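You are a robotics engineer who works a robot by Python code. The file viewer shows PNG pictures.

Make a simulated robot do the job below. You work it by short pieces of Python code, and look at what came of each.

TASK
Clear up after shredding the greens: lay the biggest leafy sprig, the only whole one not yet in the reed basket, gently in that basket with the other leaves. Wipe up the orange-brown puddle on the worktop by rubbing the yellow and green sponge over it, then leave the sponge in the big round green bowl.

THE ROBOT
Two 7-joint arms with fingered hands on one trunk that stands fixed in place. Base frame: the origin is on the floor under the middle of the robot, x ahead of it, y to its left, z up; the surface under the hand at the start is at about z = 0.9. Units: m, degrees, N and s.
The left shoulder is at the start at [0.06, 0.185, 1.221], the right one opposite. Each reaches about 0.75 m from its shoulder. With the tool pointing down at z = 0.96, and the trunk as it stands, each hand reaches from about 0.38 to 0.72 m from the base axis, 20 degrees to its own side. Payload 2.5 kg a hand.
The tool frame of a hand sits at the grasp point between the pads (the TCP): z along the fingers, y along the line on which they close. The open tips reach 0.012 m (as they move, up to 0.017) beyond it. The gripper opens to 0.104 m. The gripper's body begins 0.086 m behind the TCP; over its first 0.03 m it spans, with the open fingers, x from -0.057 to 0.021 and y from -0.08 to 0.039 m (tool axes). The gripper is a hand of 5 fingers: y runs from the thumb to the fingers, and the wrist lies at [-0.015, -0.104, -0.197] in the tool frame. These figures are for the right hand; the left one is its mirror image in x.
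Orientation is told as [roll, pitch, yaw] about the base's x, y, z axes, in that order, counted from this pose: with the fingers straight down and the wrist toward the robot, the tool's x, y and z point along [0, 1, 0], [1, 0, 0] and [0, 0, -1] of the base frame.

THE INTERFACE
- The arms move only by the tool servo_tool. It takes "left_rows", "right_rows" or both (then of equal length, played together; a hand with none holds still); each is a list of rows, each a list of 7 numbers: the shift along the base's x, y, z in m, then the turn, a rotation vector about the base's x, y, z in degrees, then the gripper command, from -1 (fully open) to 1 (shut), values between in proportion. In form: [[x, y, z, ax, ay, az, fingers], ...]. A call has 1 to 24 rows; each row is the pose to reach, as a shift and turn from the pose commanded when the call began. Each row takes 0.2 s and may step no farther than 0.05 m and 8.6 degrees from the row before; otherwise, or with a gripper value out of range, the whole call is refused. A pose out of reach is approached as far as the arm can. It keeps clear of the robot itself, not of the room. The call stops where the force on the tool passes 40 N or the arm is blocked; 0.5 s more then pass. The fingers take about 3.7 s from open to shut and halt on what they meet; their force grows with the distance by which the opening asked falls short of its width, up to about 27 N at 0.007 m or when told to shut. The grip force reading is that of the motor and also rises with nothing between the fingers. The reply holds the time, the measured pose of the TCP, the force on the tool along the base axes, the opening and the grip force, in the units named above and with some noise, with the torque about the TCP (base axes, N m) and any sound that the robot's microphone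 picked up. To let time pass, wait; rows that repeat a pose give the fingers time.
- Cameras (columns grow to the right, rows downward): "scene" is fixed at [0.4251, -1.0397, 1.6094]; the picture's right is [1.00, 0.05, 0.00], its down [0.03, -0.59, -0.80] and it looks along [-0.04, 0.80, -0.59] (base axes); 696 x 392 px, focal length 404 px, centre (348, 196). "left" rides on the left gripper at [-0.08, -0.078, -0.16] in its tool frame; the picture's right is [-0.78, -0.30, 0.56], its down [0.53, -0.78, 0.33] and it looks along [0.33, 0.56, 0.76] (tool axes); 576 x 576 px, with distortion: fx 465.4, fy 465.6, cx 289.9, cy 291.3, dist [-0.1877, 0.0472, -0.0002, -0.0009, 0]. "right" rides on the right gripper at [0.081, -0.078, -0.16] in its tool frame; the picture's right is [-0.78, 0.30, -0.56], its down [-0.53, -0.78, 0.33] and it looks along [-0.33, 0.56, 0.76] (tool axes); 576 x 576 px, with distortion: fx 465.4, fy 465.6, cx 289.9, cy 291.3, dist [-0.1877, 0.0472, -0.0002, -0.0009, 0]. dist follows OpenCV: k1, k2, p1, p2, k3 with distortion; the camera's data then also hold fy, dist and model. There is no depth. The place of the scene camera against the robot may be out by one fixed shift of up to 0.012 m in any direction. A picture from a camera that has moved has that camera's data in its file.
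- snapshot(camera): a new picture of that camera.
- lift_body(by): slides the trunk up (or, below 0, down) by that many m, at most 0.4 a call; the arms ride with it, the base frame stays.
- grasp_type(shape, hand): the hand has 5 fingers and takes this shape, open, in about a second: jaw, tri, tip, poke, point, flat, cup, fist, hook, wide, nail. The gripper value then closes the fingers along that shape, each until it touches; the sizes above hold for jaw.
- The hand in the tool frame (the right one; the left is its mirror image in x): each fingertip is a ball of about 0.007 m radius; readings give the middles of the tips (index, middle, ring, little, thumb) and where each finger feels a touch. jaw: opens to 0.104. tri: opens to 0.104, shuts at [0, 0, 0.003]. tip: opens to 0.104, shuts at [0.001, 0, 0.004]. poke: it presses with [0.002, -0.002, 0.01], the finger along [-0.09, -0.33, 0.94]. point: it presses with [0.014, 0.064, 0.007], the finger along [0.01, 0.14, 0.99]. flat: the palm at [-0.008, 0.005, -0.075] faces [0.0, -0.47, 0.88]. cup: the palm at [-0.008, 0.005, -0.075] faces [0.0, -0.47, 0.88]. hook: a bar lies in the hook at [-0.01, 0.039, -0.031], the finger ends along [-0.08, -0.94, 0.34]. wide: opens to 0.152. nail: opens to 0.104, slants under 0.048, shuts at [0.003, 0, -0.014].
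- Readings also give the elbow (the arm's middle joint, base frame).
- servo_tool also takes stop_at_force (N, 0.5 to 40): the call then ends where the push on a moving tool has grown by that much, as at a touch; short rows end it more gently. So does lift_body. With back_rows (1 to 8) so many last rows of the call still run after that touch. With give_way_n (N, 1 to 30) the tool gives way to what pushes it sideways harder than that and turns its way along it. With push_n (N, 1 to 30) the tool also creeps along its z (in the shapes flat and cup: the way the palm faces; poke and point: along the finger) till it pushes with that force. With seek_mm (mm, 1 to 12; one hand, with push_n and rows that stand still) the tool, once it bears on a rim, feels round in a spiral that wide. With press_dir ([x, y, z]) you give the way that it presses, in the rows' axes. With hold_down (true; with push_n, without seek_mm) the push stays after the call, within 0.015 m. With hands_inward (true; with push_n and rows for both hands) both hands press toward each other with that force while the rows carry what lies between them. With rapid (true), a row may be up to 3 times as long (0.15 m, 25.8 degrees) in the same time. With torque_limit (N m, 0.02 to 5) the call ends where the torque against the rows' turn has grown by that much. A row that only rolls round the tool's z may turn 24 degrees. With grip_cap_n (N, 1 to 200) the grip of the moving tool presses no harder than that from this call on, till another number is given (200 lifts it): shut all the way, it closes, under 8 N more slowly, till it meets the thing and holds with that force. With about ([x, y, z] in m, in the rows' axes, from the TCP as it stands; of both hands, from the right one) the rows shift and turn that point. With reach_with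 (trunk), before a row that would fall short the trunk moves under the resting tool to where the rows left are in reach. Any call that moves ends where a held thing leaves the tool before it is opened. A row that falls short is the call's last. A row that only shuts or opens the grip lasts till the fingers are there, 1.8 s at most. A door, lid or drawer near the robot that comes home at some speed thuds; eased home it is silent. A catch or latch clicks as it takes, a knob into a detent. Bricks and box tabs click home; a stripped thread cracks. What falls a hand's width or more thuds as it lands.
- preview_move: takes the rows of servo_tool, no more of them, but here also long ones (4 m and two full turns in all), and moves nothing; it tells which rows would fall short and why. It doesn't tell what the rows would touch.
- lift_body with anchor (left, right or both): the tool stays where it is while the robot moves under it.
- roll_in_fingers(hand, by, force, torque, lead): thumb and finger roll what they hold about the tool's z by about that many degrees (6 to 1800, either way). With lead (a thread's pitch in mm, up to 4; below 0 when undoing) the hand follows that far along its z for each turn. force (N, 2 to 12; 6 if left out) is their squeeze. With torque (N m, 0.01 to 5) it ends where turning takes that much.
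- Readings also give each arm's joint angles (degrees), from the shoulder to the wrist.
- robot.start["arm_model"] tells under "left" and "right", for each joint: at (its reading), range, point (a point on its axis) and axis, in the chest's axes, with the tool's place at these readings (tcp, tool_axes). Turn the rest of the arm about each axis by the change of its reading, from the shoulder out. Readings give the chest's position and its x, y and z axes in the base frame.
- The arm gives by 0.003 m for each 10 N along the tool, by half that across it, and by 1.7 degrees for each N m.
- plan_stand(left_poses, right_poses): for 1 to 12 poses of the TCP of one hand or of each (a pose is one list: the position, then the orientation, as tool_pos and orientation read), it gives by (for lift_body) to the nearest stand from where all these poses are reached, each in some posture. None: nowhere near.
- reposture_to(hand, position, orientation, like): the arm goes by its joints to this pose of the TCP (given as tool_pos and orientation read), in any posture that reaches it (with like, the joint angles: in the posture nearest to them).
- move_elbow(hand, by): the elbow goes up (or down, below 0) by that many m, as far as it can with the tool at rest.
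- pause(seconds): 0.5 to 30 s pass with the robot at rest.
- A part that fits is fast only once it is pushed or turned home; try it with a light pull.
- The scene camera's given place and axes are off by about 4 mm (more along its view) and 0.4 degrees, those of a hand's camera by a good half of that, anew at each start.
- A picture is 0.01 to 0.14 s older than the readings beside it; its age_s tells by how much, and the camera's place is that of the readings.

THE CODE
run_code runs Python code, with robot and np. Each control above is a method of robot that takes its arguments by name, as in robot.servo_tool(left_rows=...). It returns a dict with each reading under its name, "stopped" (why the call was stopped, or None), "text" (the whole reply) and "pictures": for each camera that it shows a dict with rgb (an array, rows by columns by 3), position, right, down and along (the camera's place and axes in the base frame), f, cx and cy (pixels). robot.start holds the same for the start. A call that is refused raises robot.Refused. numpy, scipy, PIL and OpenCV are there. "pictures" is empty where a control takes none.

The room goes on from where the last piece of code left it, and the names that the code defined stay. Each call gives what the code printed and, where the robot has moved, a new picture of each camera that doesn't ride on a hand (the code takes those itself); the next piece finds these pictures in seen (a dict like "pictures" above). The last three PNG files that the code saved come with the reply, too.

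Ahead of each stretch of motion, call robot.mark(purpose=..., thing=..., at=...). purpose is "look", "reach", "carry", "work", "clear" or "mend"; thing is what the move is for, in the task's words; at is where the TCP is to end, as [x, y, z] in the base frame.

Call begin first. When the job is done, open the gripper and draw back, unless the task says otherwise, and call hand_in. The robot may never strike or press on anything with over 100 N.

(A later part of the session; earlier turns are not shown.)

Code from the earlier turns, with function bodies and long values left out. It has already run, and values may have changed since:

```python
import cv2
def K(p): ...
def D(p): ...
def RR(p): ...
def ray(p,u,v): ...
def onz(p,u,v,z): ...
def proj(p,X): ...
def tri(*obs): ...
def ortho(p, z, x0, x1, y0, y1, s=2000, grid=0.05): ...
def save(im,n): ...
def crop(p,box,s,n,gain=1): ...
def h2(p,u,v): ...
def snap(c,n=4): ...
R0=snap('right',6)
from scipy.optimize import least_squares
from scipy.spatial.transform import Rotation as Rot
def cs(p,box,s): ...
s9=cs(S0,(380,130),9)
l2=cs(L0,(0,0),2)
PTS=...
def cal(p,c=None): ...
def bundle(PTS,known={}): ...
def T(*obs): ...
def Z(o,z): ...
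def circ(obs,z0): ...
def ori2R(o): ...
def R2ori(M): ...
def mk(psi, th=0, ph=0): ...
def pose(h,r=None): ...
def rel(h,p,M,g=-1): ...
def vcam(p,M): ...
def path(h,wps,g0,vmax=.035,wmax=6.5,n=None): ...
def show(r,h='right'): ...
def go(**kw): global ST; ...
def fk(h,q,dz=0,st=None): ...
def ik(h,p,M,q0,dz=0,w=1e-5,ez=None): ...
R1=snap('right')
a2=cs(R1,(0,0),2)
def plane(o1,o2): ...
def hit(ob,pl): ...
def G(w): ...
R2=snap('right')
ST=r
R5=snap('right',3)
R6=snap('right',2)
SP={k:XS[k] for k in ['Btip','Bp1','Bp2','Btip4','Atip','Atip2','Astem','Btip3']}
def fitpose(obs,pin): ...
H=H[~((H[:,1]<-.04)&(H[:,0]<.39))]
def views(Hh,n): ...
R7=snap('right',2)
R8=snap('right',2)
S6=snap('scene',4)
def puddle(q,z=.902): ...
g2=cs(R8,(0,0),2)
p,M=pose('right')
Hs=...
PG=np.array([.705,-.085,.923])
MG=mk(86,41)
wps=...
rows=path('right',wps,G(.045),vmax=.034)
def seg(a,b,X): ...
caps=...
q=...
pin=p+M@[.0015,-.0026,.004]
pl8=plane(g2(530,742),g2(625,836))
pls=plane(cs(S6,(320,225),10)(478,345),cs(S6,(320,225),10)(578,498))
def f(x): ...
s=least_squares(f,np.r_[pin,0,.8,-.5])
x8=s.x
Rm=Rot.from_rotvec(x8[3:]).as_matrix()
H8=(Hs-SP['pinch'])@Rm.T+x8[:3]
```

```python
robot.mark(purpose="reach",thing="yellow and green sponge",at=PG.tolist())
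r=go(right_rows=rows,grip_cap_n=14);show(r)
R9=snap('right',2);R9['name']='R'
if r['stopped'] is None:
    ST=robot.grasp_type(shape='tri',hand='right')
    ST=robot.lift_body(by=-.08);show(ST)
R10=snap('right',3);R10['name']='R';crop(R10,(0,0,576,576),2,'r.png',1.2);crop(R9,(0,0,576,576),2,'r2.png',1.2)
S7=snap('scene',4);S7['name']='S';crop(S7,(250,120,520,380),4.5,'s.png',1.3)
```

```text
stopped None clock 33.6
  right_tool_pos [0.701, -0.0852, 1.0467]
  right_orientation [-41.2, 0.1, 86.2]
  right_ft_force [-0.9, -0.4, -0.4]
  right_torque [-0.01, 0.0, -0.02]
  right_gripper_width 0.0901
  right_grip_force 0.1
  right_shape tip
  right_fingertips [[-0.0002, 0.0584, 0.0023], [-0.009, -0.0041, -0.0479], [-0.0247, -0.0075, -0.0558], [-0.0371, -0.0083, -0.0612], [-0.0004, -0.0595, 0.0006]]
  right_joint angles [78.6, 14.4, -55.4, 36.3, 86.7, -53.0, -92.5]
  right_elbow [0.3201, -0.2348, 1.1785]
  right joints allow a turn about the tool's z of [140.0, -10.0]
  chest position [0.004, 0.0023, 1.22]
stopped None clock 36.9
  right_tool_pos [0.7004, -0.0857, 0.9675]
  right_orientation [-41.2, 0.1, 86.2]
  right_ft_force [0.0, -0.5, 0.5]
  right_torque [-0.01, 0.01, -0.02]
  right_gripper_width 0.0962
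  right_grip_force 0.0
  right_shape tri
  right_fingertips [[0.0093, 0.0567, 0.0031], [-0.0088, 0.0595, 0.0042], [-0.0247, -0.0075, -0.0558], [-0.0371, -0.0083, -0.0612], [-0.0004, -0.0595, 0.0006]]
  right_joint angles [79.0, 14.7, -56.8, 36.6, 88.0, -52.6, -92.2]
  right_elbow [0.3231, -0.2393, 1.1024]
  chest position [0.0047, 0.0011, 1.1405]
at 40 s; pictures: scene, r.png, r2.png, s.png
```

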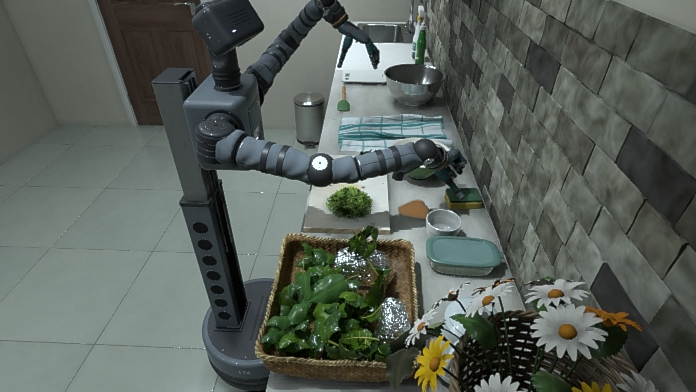

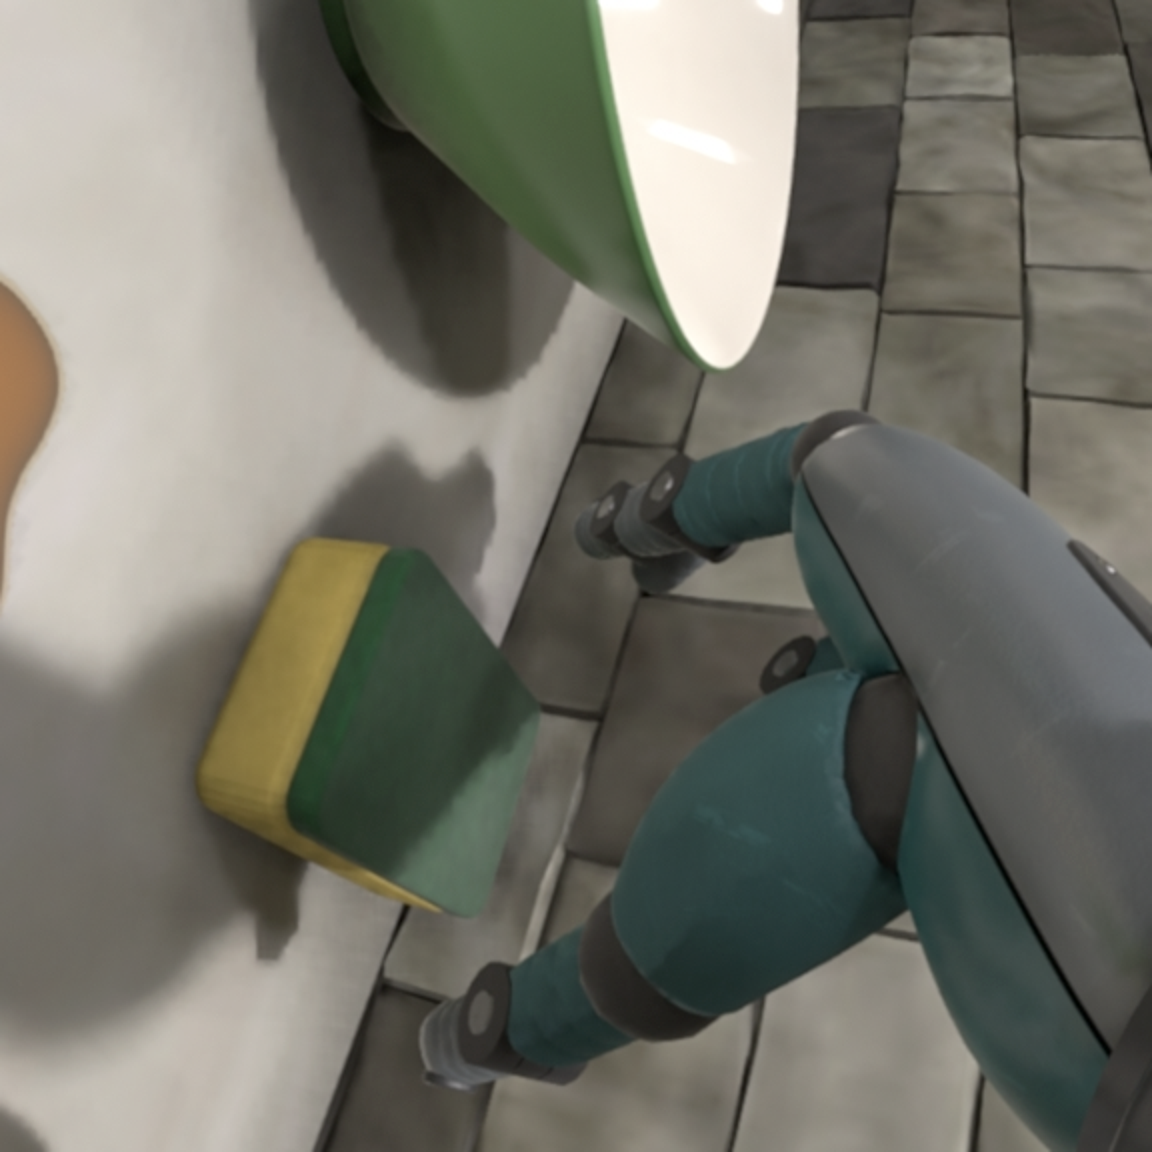

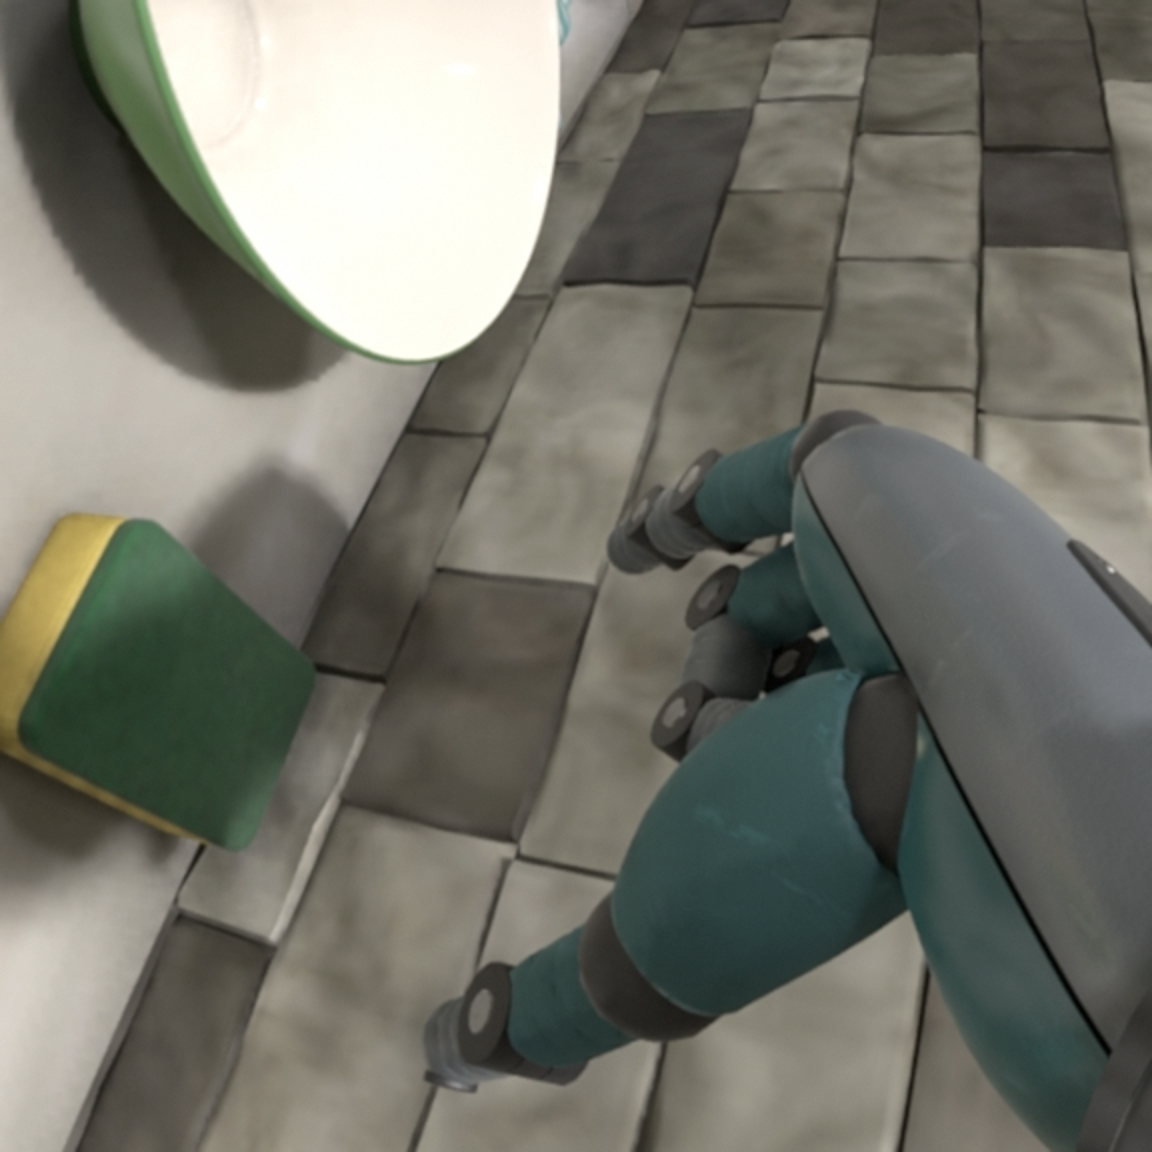

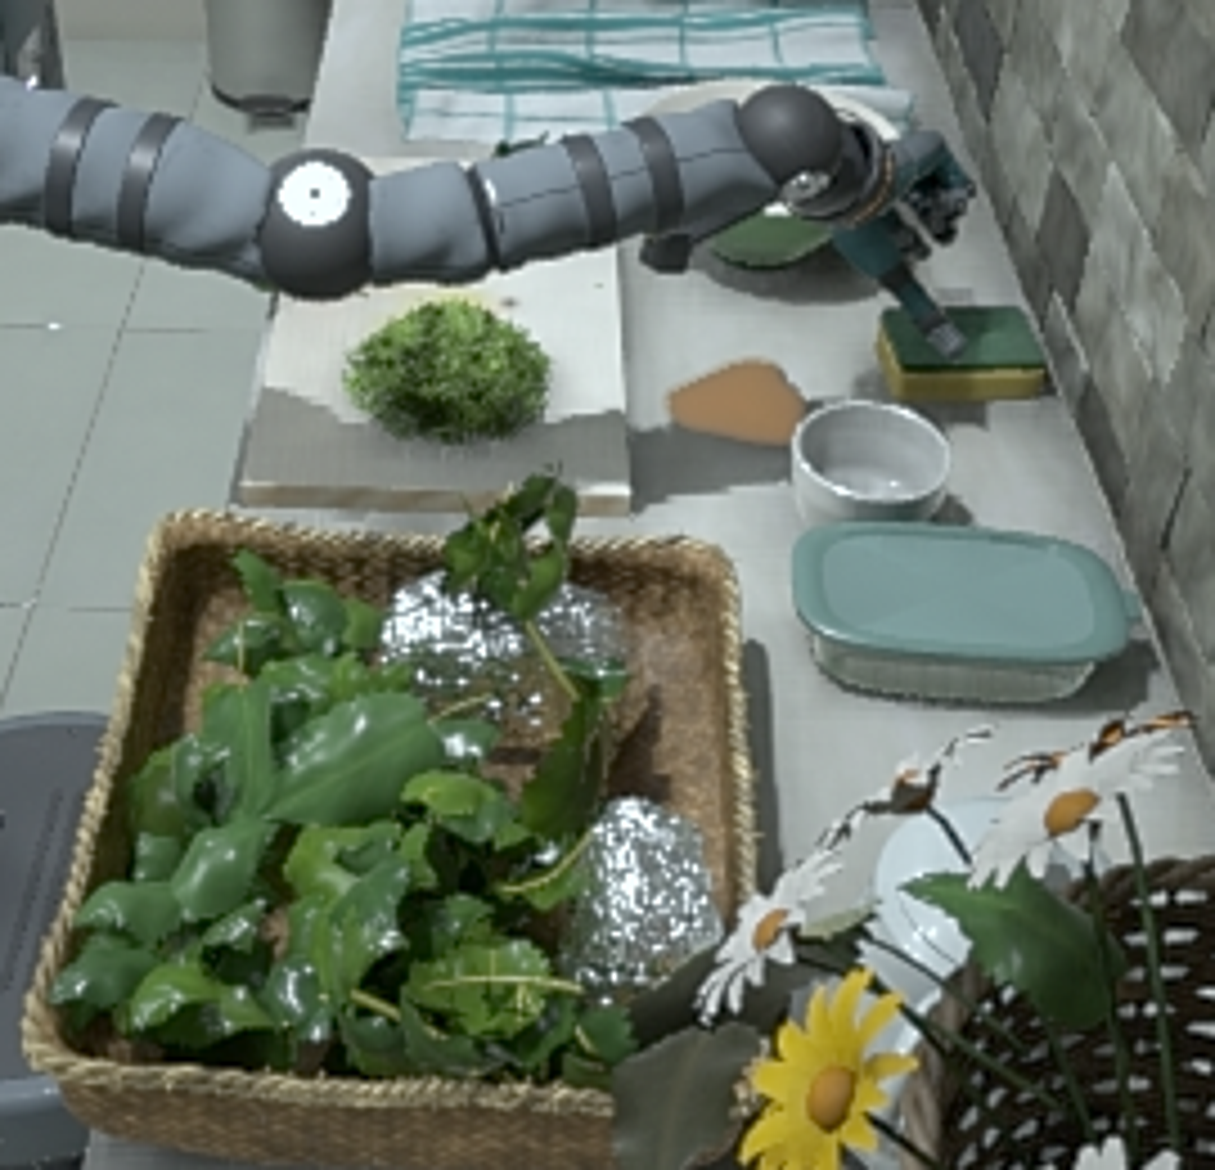

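```python
h9=cs(R9,(0,0),2);h10=cs(R10,(0,0),2)
PTS['W1'][0].extend([h9(386,682),h10(603,718)]);PTS['W2'][0].append(h9(274,945));PTS['W3'][0].extend([h9(177,914),h10(383,982)])
PTS['sfl'][0].extend([h9(320,665),h10(544,705)]);PTS['sfr'][0].extend([h9(240,858),h10(476,922)])
PTS['snl'][0].extend([h9(148,512),h10(416,543)])
XS=bundle(PTS)
print('bowl',circ([s9(98,195),s9(641,225),s9(350,68),s9(390,337),l2(585,610),l2(895,555),l2(770,423),l2(715,747),a2(416,265),a2(515,167),a2(738,395),h9(410,362),h9(560,100),h9(200,180),h10(722,372),h10(620,160),h10(797,100)],.98))
print('cam low',T(cs(S7,(250,120),4.5)(665,270)),R10['position'],(proj(cal(S7),R10['position'])[0]+.5-[250,120])*4.5) if False else print(R10['position'],(proj(cal(S7),R10['position'])[0]+.5-[250,120])*4.5)
# heap visual hull
g=np.mgrid[.31:.48:.003,-.22:-.06:.003,.922:1.0:.002].reshape(3,-1).T;keep=np.ones(len(g),bool)
for q in (S7,R5,R6,R7,R0):
    a=q['rgb'].astype(float);m=(a[...,2]<75)|((a[...,1]>a[...,2]*1.35)&(a[...,2]<140))
    m=cv2.morphologyEx(m.astype(np.uint8),cv2.MORPH_CLOSE,np.ones((5,5),np.uint8))
    uv=np.round(proj(cal(q),g)).astype(int);ins=(uv[:,0]>=0)&(uv[:,0]<m.shape[1])&(uv[:,1]>=0)&(uv[:,1]<m.shape[0])
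    k=np.ones(len(g),bool);k[ins]=m[uv[ins,1],uv[ins,0]]>0;keep&=k
hp=g[keep];print('heap',hp.min(0),hp.max(0),hp[hp[:,2].argmax()])
for p_,a in [([.706,-.085,.924],(86,41)),([.707,-.085,.924],(87,41)),([.705,-.085,.924],(86,40)),([.709,-.085,.924],(86,41))]:
    print(p_,a,robot.preview_move(right_rows=path('right',[(p_,mk(*a),-1)],-1,n=4))['text'])
```

```text
cost 90.80302220225055 planes {'top': np.float64(0.9039), 'board': np.float64(0.9203), 'sp': np.float64(0.9319), 'wall': np.float64(0.7845)} 0.004349110216636927 [0.0013 0.0011 0.0009 0.0017 0.0111]
S [ 0.0039 -0.0023 -0.0048] [-0.263  -0.0735  0.2532]
L [-0.0003  0.0033  0.0026] [ 0.0495 -0.0684 -0.1359]
R [-0.0017 -0.0023  0.0011] [ 0.3605 -0.4156  0.2351]
W1 [ 0.7843 -0.0372  0.9434] [0.6, 1.0, 1.4, 1.3, 0.5, 0.4]
W2 [ 0.7865 -0.1309  0.9423] [0.2, 1.2, 0.6, 0.7, 0.9, 1.6]
W3 [ 0.7847 -0.1313  0.9034] [1.0, 0.4, 2.2, 1.8, 1.5, 0.3, 0.6]
W4 [ 0.7852 -0.2296  0.9049] [0.8, 2.2, 0.4]
snr [ 0.6756 -0.1169  0.9318] [0.9, 0.3, 0.3, 0.2]
snl [ 0.6718 -0.0541  0.9314] [0.8, 0.3, 0.9, 0.3, 1.9, 1.5]
sfl [ 0.7616 -0.0465  0.9329] [2.1, 1.8, 0.4, 0.4, 1.7, 0.1]
sfr [ 0.7677 -0.1104  0.9318] [0.3, 1.7, 0.6, 0.8, 1.4, 0.1]
bfl [0.5015 0.1429 0.9204] [0.1, 0.1, 0.1]
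bfr [ 0.5021 -0.2346  0.9198] [1.2, 0.7, 1.6, 0.1, 0.6]
bnr [ 0.2746 -0.2381  0.9194] [0.3, 0.7, 0.5]
c1 [ 0.4897 -0.0217  0.9203] [0.3, 0.5, 0.3, 1.3]
c2 [ 0.4541 -0.2154  0.9224] [0.5, 0.3, 2.0, 0.4, 0.8]
pt [ 0.6199 -0.1605  0.9036] [0.9, 1.2]
c4 [0.3017 0.0097 0.9199] [0.3, 0.5, 0.8]
c5 [ 0.3308 -0.1775  0.9209] [0.3, 0.7, 1.7, 1.6]
Atip [0.3942 0.0045 0.9596] [0.6, 0.2, 0.4]
Ap1 [ 0.4367 -0.001   0.9731] [0.1, 0.1]
Ap2 [ 0.4411 -0.0198  0.9722] [0.1, 0.1]
Ap3 [ 0.4527 -0.0275  0.9659] [0.3, 0.6, 1.6]
Atip2 [0.4425 0.0182 0.9666] [0.4, 0.5]
Btip [0.3127 0.0445 0.9909] [0.0, 0.6, 0.8, 0.4]
Bp1 [0.3271 0.0313 0.9817] [0.4, 0.3, 0.2]
Bp2 [0.3227 0.0123 0.963 ] [0.3, 0.5, 0.6]
Btip3 [0.3535 0.0591 0.9699] [0.1, 0.1]
Btip4 [ 0.3054 -0.0024  0.9587] [0.7, 0.4, 0.2, 0.4]
Ctip1 [0.4526 0.1236 0.9587] [0.2, 0.3, 0.5]
Ctip2 [0.4647 0.1115 0.9645] [0.2, 0.2, 0.3]
Cst [0.4144 0.1019 0.9493] [0.5, 0.2, 0.4]
Bdark [ 0.3744 -0.0112  0.9551] [0.4, 0.6, 0.6]
Astem [ 0.4131 -0.0167  0.9877] [0.5, 0.6]
c7 [ 0.4025 -0.0184  0.9203] [0.6, 0.8]
c8 [ 0.3894 -0.0112  0.9202] [0.4, 0.7]
c9 [ 0.379  -0.0649  0.9203] [0.9, 1.6]
Dst [ 0.3356 -0.0456  0.9223] [0.7, 1.3, 0.2]
bowl (array([0.6035, 0.0638, 0.986 , 0.0939]), np.float64(0.0019216675679372824))
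[ 0.5301 -0.1526  1.0348] [686.2183 252.2729]
heap [ 0.31  -0.199  0.922] [ 0.469 -0.061  0.998] [ 0.31  -0.16   0.998]
[0.706, -0.085, 0.924] (86, 41) every row is in reach
right fingertips at the last pose, as now bent (base frame): [[0.706, -0.027, 0.916], [0.72, -0.026, 0.927], [0.688, -0.09, 0.983], [0.693, -0.091, 0.995], [0.703, -0.143, 0.923]]
[0.707, -0.085, 0.924] (87, 41) every row is in reach
right fingertips at the last pose, as now bent (base frame): [[0.706, -0.027, 0.916], [0.72, -0.025, 0.927], [0.689, -0.09, 0.983], [0.694, -0.091, 0.995], [0.705, -0.143, 0.923]]
[0.705, -0.085, 0.924] (86, 40) every row is in reach
right fingertips at the last pose, as now bent (base frame): [[0.705, -0.027, 0.916], [0.719, -0.026, 0.927], [0.688, -0.09, 0.983], [0.693, -0.091, 0.996], [0.702, -0.143, 0.923]]
[0.709, -0.085, 0.924] (86, 41) every row is in reach
right fingertips at the last pose, as now bent (base frame): [[0.709, -0.027, 0.916], [0.723, -0.026, 0.927], [0.691, -0.09, 0.983], [0.696, -0.091, 0.995], [0.706, -0.143, 0.923]]
at 42 s; pictures: scene
```

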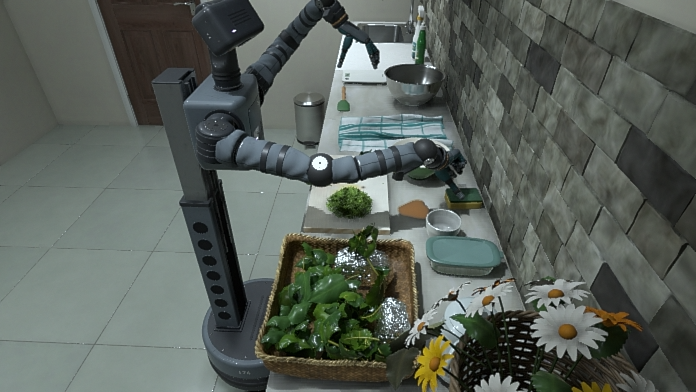

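```python
uv=proj(cal(R5),hp);hp2=hp[(uv[:,0]>0)&(uv[:,1]>0)];print('heap',hp2.min(0),hp2.max(0),hp2[hp2[:,2].argmax()])
PG=np.array([.706,-.0828,.9222]);MG=mk(87,41)
robot.mark(purpose="reach",thing="yellow and green sponge",at=PG.tolist())
r=go(right_rows=path('right',[(PG,MG,G(.086))],-1,n=5),stop_at_force=4);show(r)
R11=snap('right',2);R11['name']='R'
im=cv2.resize(R11['rgb'],(1152,1152),interpolation=cv2.INTER_CUBIC)
for u,v in proj(cal(R11),[XS[k]+[0,0,d] for k in ['snr','snl','sfl','sfr'] for d in (0,-.028)]): cv2.circle(im,(int(2*u+1),int(2*v+1)),5,(255,0,0),2)
save(im,'r.png')
S8=snap('scene',4);S8['name']='S';crop(S8,(380,140,510,250),9,'s.png',1.3)
```

```text
heap [ 0.328 -0.199  0.922] [ 0.454 -0.061  0.998] [ 0.358 -0.187  0.998]
stopped None clock 45.4
  right_tool_pos [0.7067, -0.0813, 0.9222]
  right_orientation [-40.9, -0.1, 86.8]
  right_ft_force [-0.6, -0.4, -0.9]
  right_torque [0.02, 0.0, 0.0]
  right_gripper_width 0.085
  right_grip_force 0.0
  right_shape tri
  right_fingertips [[0.0088, 0.049, 0.0039], [-0.0089, 0.0501, 0.0043], [-0.0247, -0.0075, -0.0558], [-0.0356, -0.008, -0.0618], [-0.0001, -0.0494, 0.0041]]
  right_joint angles [76.6, 9.2, -53.5, 24.6, 90.4, -49.9, -103.9]
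  right_elbow [0.3261, -0.2146, 1.0897]
  right joints allow a turn about the tool's z of [30.0, 0.0]
  chest position [0.0049, 0.0013, 1.1405]
at 45 s; pictures: scene, r.png, s.png
```

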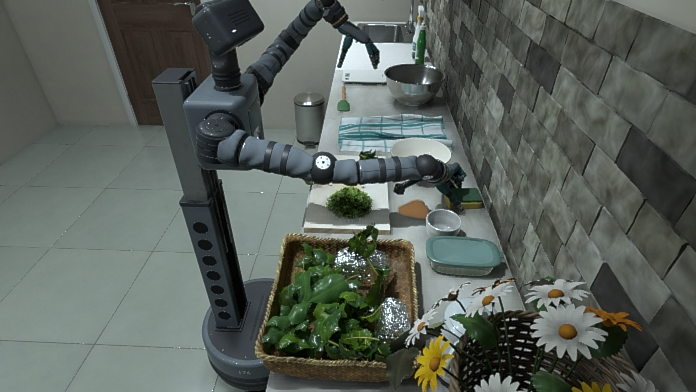

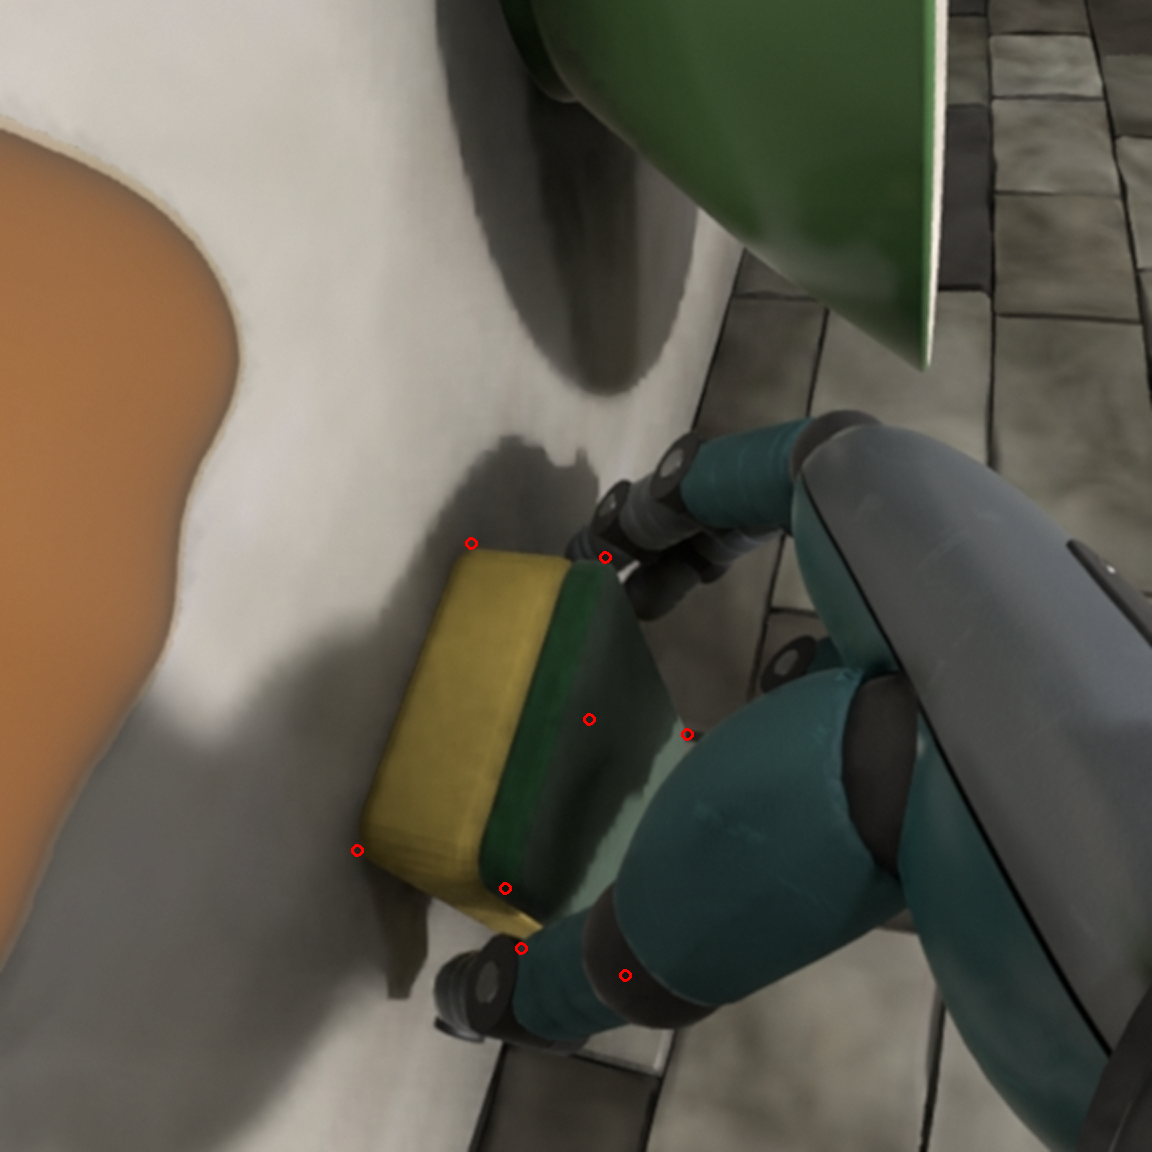

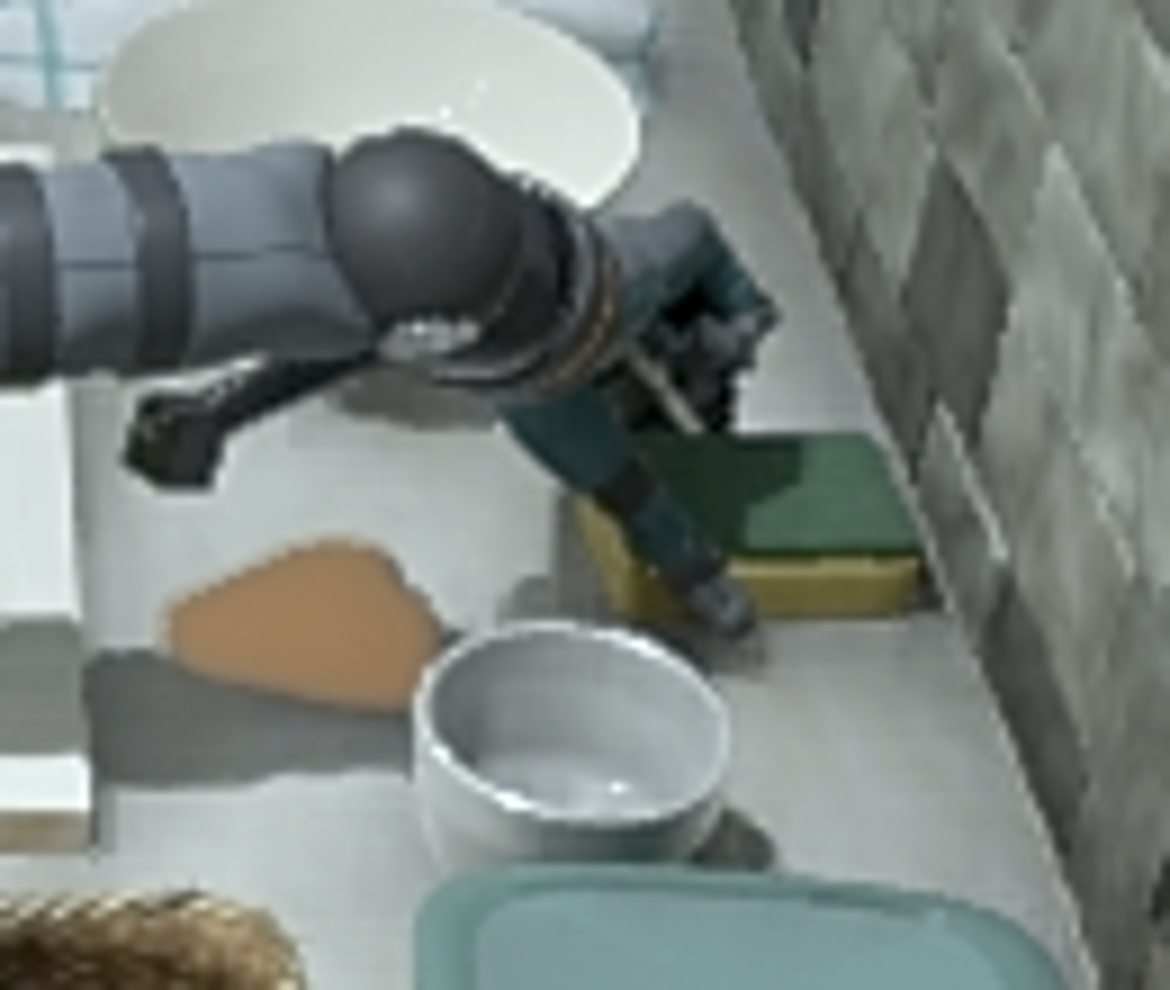

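```python
r=go(right_rows=[[0,0,0,0,0,0,1]],grip_cap_n=14);show(r)
def sweep(qs,x0,x1,y0,y1,zs):
    sc=[]
    for z in zs:
        ims=[ortho(cal(q),z,x0,x1,y0,y1,1000,0)[...,1].astype(np.float32) for q in qs]
        ims=[cv2.GaussianBlur(i,(0,0),1.2)-cv2.GaussianBlur(i,(0,0),5) for i in ims]
        b=lambda a:cv2.GaussianBlur(a,(0,0),7)
        sc.append(b(ims[0]*ims[1])/np.sqrt(b(ims[0]**2)*b(ims[1]**2)+1))
    sc=np.array(sc);return zs[sc.argmax(0)],sc.max(0)
zs=np.arange(.915,1.0,.002)
for qs in [(R0,R1),(R5,R6)]:
    zz,sc=sweep(qs,.32,.47,-.21,-.07,zs);print(np.where(sc>.55,zz,0)[5::15,5::15].round(3))
R12=snap('right',2);R12['name']='R';crop(R12,(0,0,576,576),2,'r.png',1.3)
```

```text
stopped None clock 49.5
  right_tool_pos [0.7061, -0.0821, 0.9241]
  right_orientation [-41.1, 0.0, 86.8]
  right_ft_force [0.5, -1.5, 2.6]
  right_mean force [0.06, 0.32, 0.69]
  right_torque [-0.02, 0.03, 0.01]
  right_gripper_width 0.0207
  right_grip_force 13.5
  right_shape tri
  right_fingertips [[0.0085, 0.0066, 0.0042], [-0.0091, 0.0053, 0.003], [-0.0249, -0.0068, -0.0606], [-0.0359, -0.0071, -0.0658], [-0.0007, -0.0331, 0.0029]]
  right_joint angles [76.7, 9.2, -53.6, 24.5, 90.4, -49.9, -103.9]
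  right_elbow [0.3261, -0.2146, 1.0897]
  right joints allow a turn about the tool's z of [30.0, 0.0]
  chest position [0.0046, 0.0013, 1.1406]
[[0.933 0.931 0.923 0.927 0.923 0.    0.    0.    0.   ]
 [0.    0.    0.927 0.929 0.929 0.    0.    0.    0.   ]
 [0.    0.    0.    0.    0.    0.    0.    0.    0.   ]
 [0.    0.    0.    0.    0.    0.    0.    0.    0.   ]
 [0.    0.    0.    0.    0.    0.    0.    0.    0.   ]
 [0.    0.    0.    0.    0.    0.    0.    0.    0.   ]
 [0.    0.    0.    0.    0.    0.    0.    0.    0.   ]
 [0.    0.    0.    0.    0.    0.    0.    0.927 0.   ]
 [0.    0.    0.    0.    0.    0.    0.    0.    0.   ]
 [0.    0.    0.    0.    0.    0.    0.    0.    0.   ]]
[[0.    0.    0.927 0.935 0.943 0.945 0.969 0.971 0.971]
 [0.    0.    0.    0.937 0.945 0.955 0.959 0.967 0.939]
 [0.    0.    0.    0.    0.    0.955 0.955 0.967 0.943]
 [0.    0.    0.    0.    0.    0.    0.955 0.955 0.945]
 [0.    0.    0.    0.    0.    0.    0.    0.961 0.961]
 [0.    0.    0.    0.    0.    0.    0.    0.957 0.959]
 [0.    0.    0.    0.    0.    0.    0.    0.955 0.961]
 [0.    0.    0.    0.    0.    0.    0.    0.947 0.935]
 [0.    0.    0.    0.    0.    0.    0.    0.939 0.939]
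 [0.    0.    0.    0.    0.    0.    0.    0.915 0.937]]
at 50 s; pictures: scene, r.png
```

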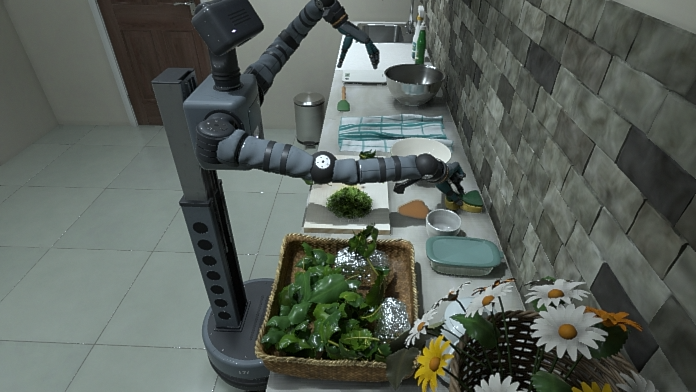

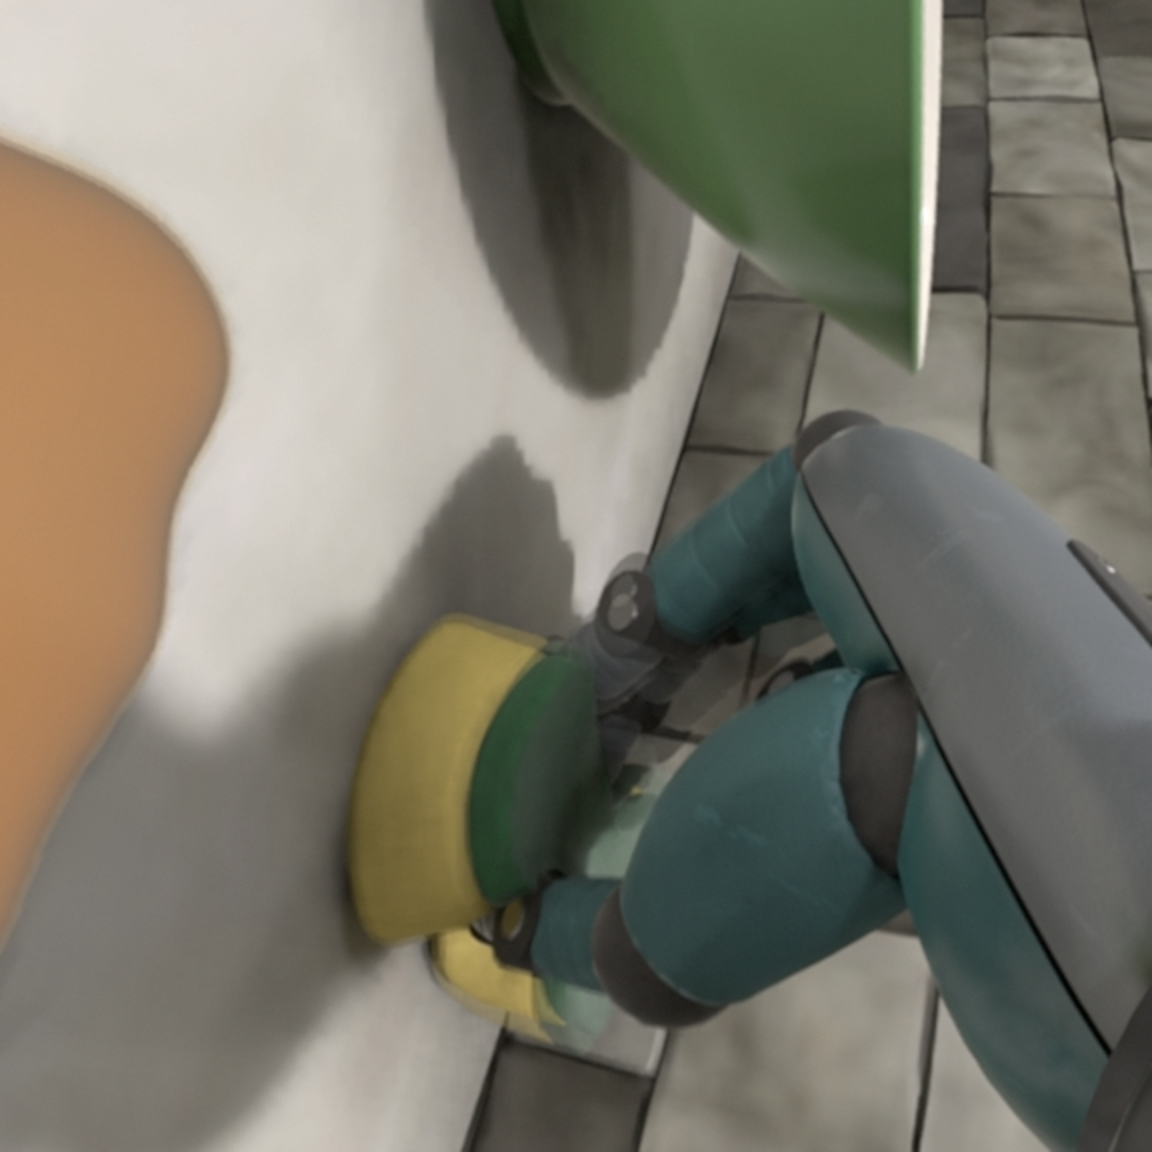

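```python
R12=snap('right',1);R12['name']='R';crop(R12,(120,220,440,560),3.5,'r.png',1.5)
S9=snap('scene',3);S9['name']='S';crop(S9,(410,155,500,235),13,'s.png',1.4)
```

```text
at 50 s; pictures: r.png, s.png
```

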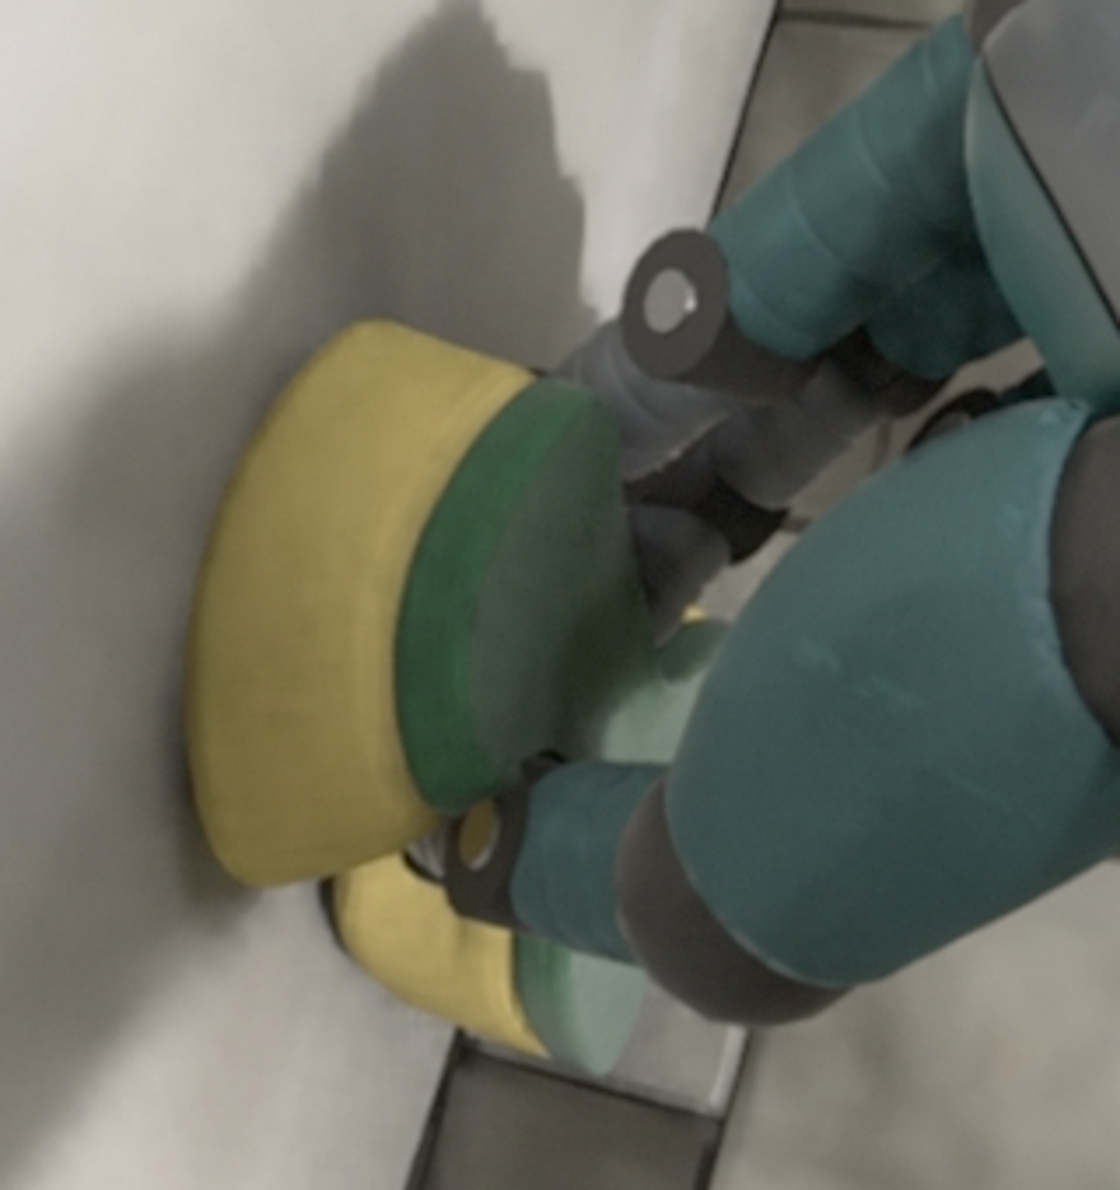

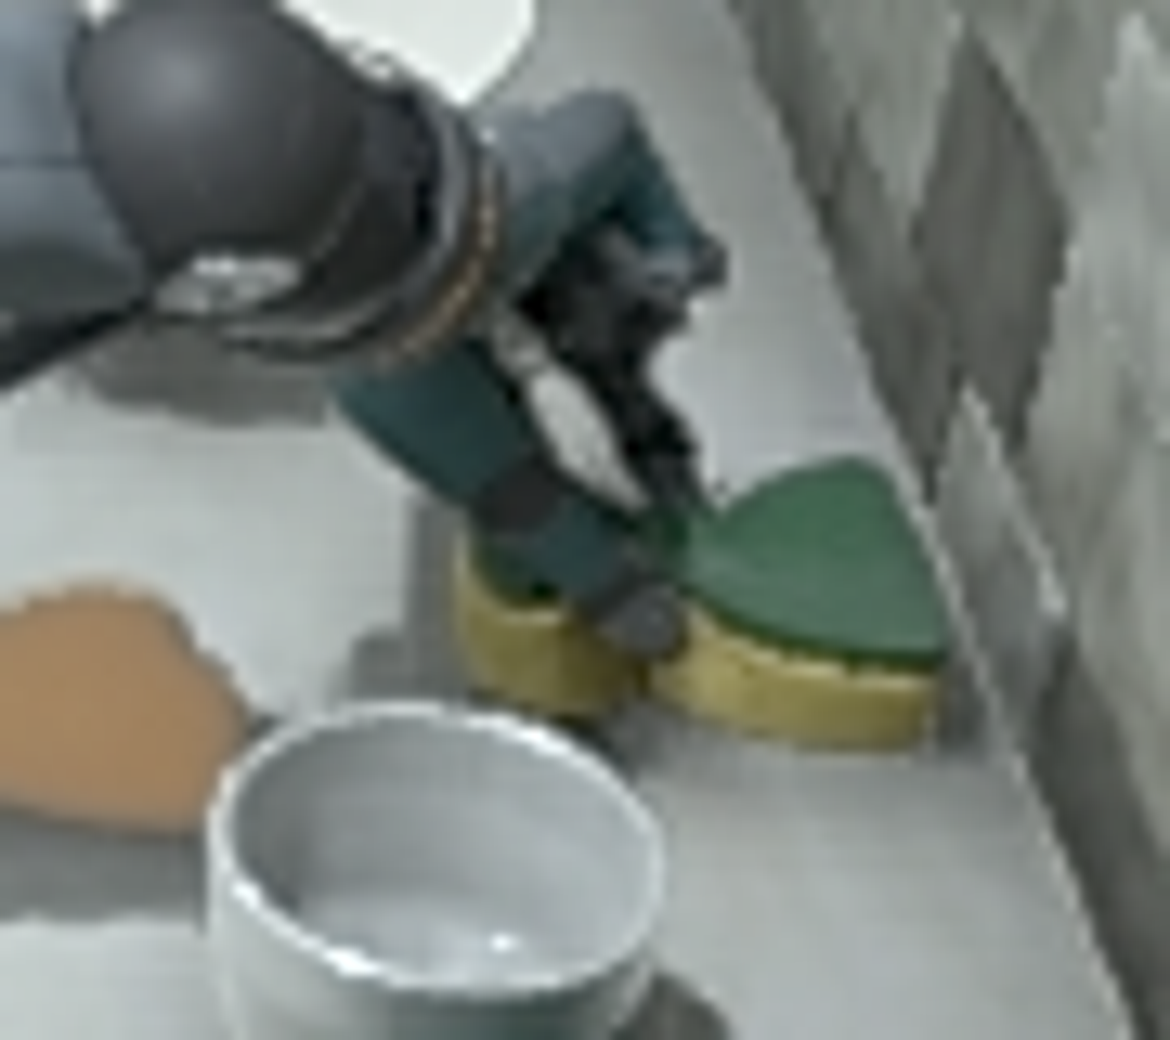

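```python
def hmask(q,seed):
    a=q['rgb'].astype(float);m=((a[...,2]<60)&(a[...,1]>=a[...,2]*1.15))|((a[...,1]>a[...,2]*1.4)&(a[...,2]<140)&(a[...,1]>a[...,0]*1.05))
    m=cv2.morphologyEx(m.astype(np.uint8),cv2.MORPH_CLOSE,np.ones((5,5),np.uint8))
    n,lab=cv2.connectedComponents(m);return lab==lab[seed[1],seed[0]]
ms=[(S8,hmask(S8,(349,203))),(R5,hmask(R5,(165,60))),(R1,hmask(R1,(190,450))),(R0,hmask(R0,(30,360))),(R7,hmask(R7,(40,55))),(R2,hmask(R2,(130,560)))]
g=np.mgrid[.31:.48:.003,-.22:-.05:.003,.922:1.0:.002].reshape(3,-1).T;keep=np.ones(len(g),bool)
for q,m in ms:
    m=m.copy()
    if q is R1: m[450:560,205:]=True
    uv=np.round(proj(cal(q),g)).astype(int);ins=(uv[:,0]>=0)&(uv[:,0]<m.shape[1])&(uv[:,1]>=0)&(uv[:,1]<m.shape[0])
    k=np.ones(len(g),bool) if q is not R5 else np.zeros(len(g),bool);k[ins]=m[uv[ins,1],uv[ins,0]];keep&=k
hp=g[keep];print(hp.min(0),hp.max(0),hp[hp[:,2].argmax()])
for y in np.arange(-.21,-.06,.01):
    s_=hp[abs(hp[:,1]-y)<.003];print(round(y,2),s_[:,2].max() if len(s_) else None)
```

```text
[ 0.331 -0.199  0.922] [ 0.454 -0.073  0.998] [ 0.361 -0.178  0.998]
-0.21 None
-0.2 0.9440000000000001
-0.19 0.998
-0.18 0.998
-0.17 0.998
-0.16 0.998
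-0.15 0.992
-0.14 0.986
-0.13 0.9780000000000001
-0.12 0.9720000000000001
-0.11 0.9660000000000001
-0.1 0.9580000000000001
-0.09 0.9520000000000001
-0.08 0.9440000000000001
-0.07 None
at 50 s; pictures: none, as the robot has not moved
```

```python
q=np.array(ST['right_joint angles'])
seq=[([.685,-.09,.9225],(87,35)),([.665,-.10,.9225],(87,29)),([.62,-.115,.92],(87,29)),([.58,-.12,.92],(87,29)),([.548,-.12,.92],(87,29)),([.548,-.14,.92],(87,29)),([.60,-.145,.92],(87,29)),([.6,-.09,.92],(87,29)),([.55,-.09,.92],(87,29)),([.58,-.1,1.04],(80,25)),([.6,.06,1.04],(70,20)),([.6,.06,.96],(70,20))]
for ez in [None,1.135]:
    q=np.array(ST['right_joint angles']);pp,MM=pose('right')
    for i,(p_,a) in enumerate(seq):
        for t in np.linspace(.25,1,4):
            Mi=Rot.from_rotvec(t*Rot.from_matrix(mk(*a)@MM.T).as_rotvec()).as_matrix()@MM
            q,e,ea,pts=ik('right',pp+(np.array(p_)-pp)*t-[.003,0,0],Mi,q,ez=ez if (i==1 and t==1) else None)
        pp,MM=np.array(p_),mk(*a)
        print(p_,q.round(),round(e,4),pts[3].round(3),pts[5].round(3),'to sprig',round(seg(pts[3],pts[5],H8)-.045,3))
```

```text
[0.685, -0.09, 0.9225] [ 76.  13. -55.  31.  90. -56. -96.] 0.0 [ 0.323 -0.227  1.089] [ 0.576 -0.189  1.093] to sprig 0.112
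[0.665, -0.1, 0.9225] [ 77.  15. -56.  33.  90. -62. -92.] 0.0 [ 0.321 -0.238  1.091] [ 0.574 -0.2    1.102] to sprig 0.106
[0.62, -0.115, 0.92] [ 69.  30. -57.  62.  88. -61. -77.] 0.0 [ 0.291 -0.303  1.065] [ 0.529 -0.215  1.1  ] to sprig 0.066
[0.58, -0.12, 0.92] [ 65.  39. -57.  79.  86. -59. -68.] 0.0 [ 0.266 -0.338  1.057] [ 0.489 -0.22   1.1  ] to sprig 0.059
[0.548, -0.12, 0.92] [ 62.  44. -57.  90.  84. -58. -62.] 0.0 [ 0.247 -0.359  1.055] [ 0.457 -0.22   1.1  ] to sprig 0.063
[0.548, -0.14, 0.92] [ 61.  47. -56.  89.  87. -58. -65.] 0.0 [ 0.24  -0.368  1.057] [ 0.457 -0.24   1.1  ] to sprig 0.056
[0.6, -0.145, 0.92] [ 66.  37. -56.  69.  89. -61. -77.] 0.0 [ 0.272 -0.333  1.061] [ 0.509 -0.245  1.1  ] to sprig 0.05
[0.6, -0.09, 0.92] [ 68.  31. -59.  71.  84. -59. -68.] 0.0 [ 0.286 -0.309  1.06 ] [ 0.509 -0.19   1.1  ] to sprig 0.071
[0.55, -0.09, 0.92] [ 64.  40. -59.  90.  80. -57. -57.] 0.0 [ 0.26  -0.344  1.053] [ 0.459 -0.19   1.1  ] to sprig 0.072
[0.58, -0.1, 1.04] [ 82.  33. -57.  76.  85. -73. -50.] 0.0 [ 0.295 -0.317  1.118] [ 0.49  -0.191  1.225] to sprig 0.102
[0.6, 0.06, 1.04] [ 90.   4. -64.  53.  73. -69. -30.] 0.0 [ 0.332 -0.182  1.148] [ 0.511 -0.02   1.23 ] to sprig 0.188
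[0.6, 0.06, 0.96] [ 80.   6. -68.  58.  69. -61. -29.] 0.0 [ 0.329 -0.193  1.103] [ 0.511 -0.02   1.15 ] to sprig 0.158
[0.685, -0.09, 0.9225] [ 76.  13. -55.  31.  90. -56. -96.] 0.0 [ 0.323 -0.227  1.089] [ 0.576 -0.189  1.093] to sprig 0.112
[0.665, -0.1, 0.9225] [ 87.  18. -94.  33. 128. -52. -96.] 0.0 [ 0.324 -0.247  1.125] [ 0.574 -0.2    1.102] to sprig 0.11
[0.62, -0.115, 0.92] [ 90.  34. -99.  62. 123. -42. -83.] 0.0 [ 0.297 -0.316  1.137] [ 0.529 -0.215  1.1  ] to sprig 0.083
[0.58, -0.12, 0.92] [  93.   42. -104.   79.  117.  -37.  -74.] 0.0 [ 0.274 -0.35   1.148] [ 0.489 -0.22   1.1  ] to sprig 0.083
[0.548, -0.12, 0.92] [  96.   47. -108.   90.  112.  -33.  -66.] 0.0 [ 0.257 -0.369  1.157] [ 0.457 -0.22   1.1  ] to sprig 0.089
[0.548, -0.14, 0.92] [  95.   50. -106.   89.  114.  -35.  -71.] 0.0 [ 0.248 -0.378  1.153] [ 0.457 -0.24   1.1  ] to sprig 0.077
[0.6, -0.145, 0.92] [  91.   41. -100.   69.  122.  -42.  -84.] 0.0 [ 0.277 -0.345  1.139] [ 0.509 -0.245  1.1  ] to sprig 0.066
[0.6, -0.09, 0.92] [  93.   35. -104.   71.  118.  -37.  -74.] 0.0 [ 0.294 -0.32   1.147] [ 0.509 -0.19   1.1  ] to sprig 0.098
[0.55, -0.09, 0.92] [  99.   42. -111.   90.  110.  -30.  -60.] 0.0 [ 0.272 -0.351  1.165] [ 0.459 -0.19   1.1  ] to sprig 0.105
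[0.58, -0.1, 1.04] [ 111.   37. -106.   76.  119.  -49.  -56.] 0.0 [ 0.276 -0.33   1.216] [ 0.49  -0.191  1.225] to sprig 0.167
[0.6, 0.06, 1.04] [ 110.    5. -109.   54.  117.  -47.  -32.] 0.0 [ 0.317 -0.187  1.228] [ 0.511 -0.02   1.23 ] to sprig 0.241
[0.6, 0.06, 0.96] [ 103.    6. -114.   58.  112.  -37.  -29.] 0.0 [ 0.326 -0.191  1.195] [ 0.511 -0.02   1.15 ] to sprig 0.213
at 50 s; pictures: none, as the robot has not moved
```

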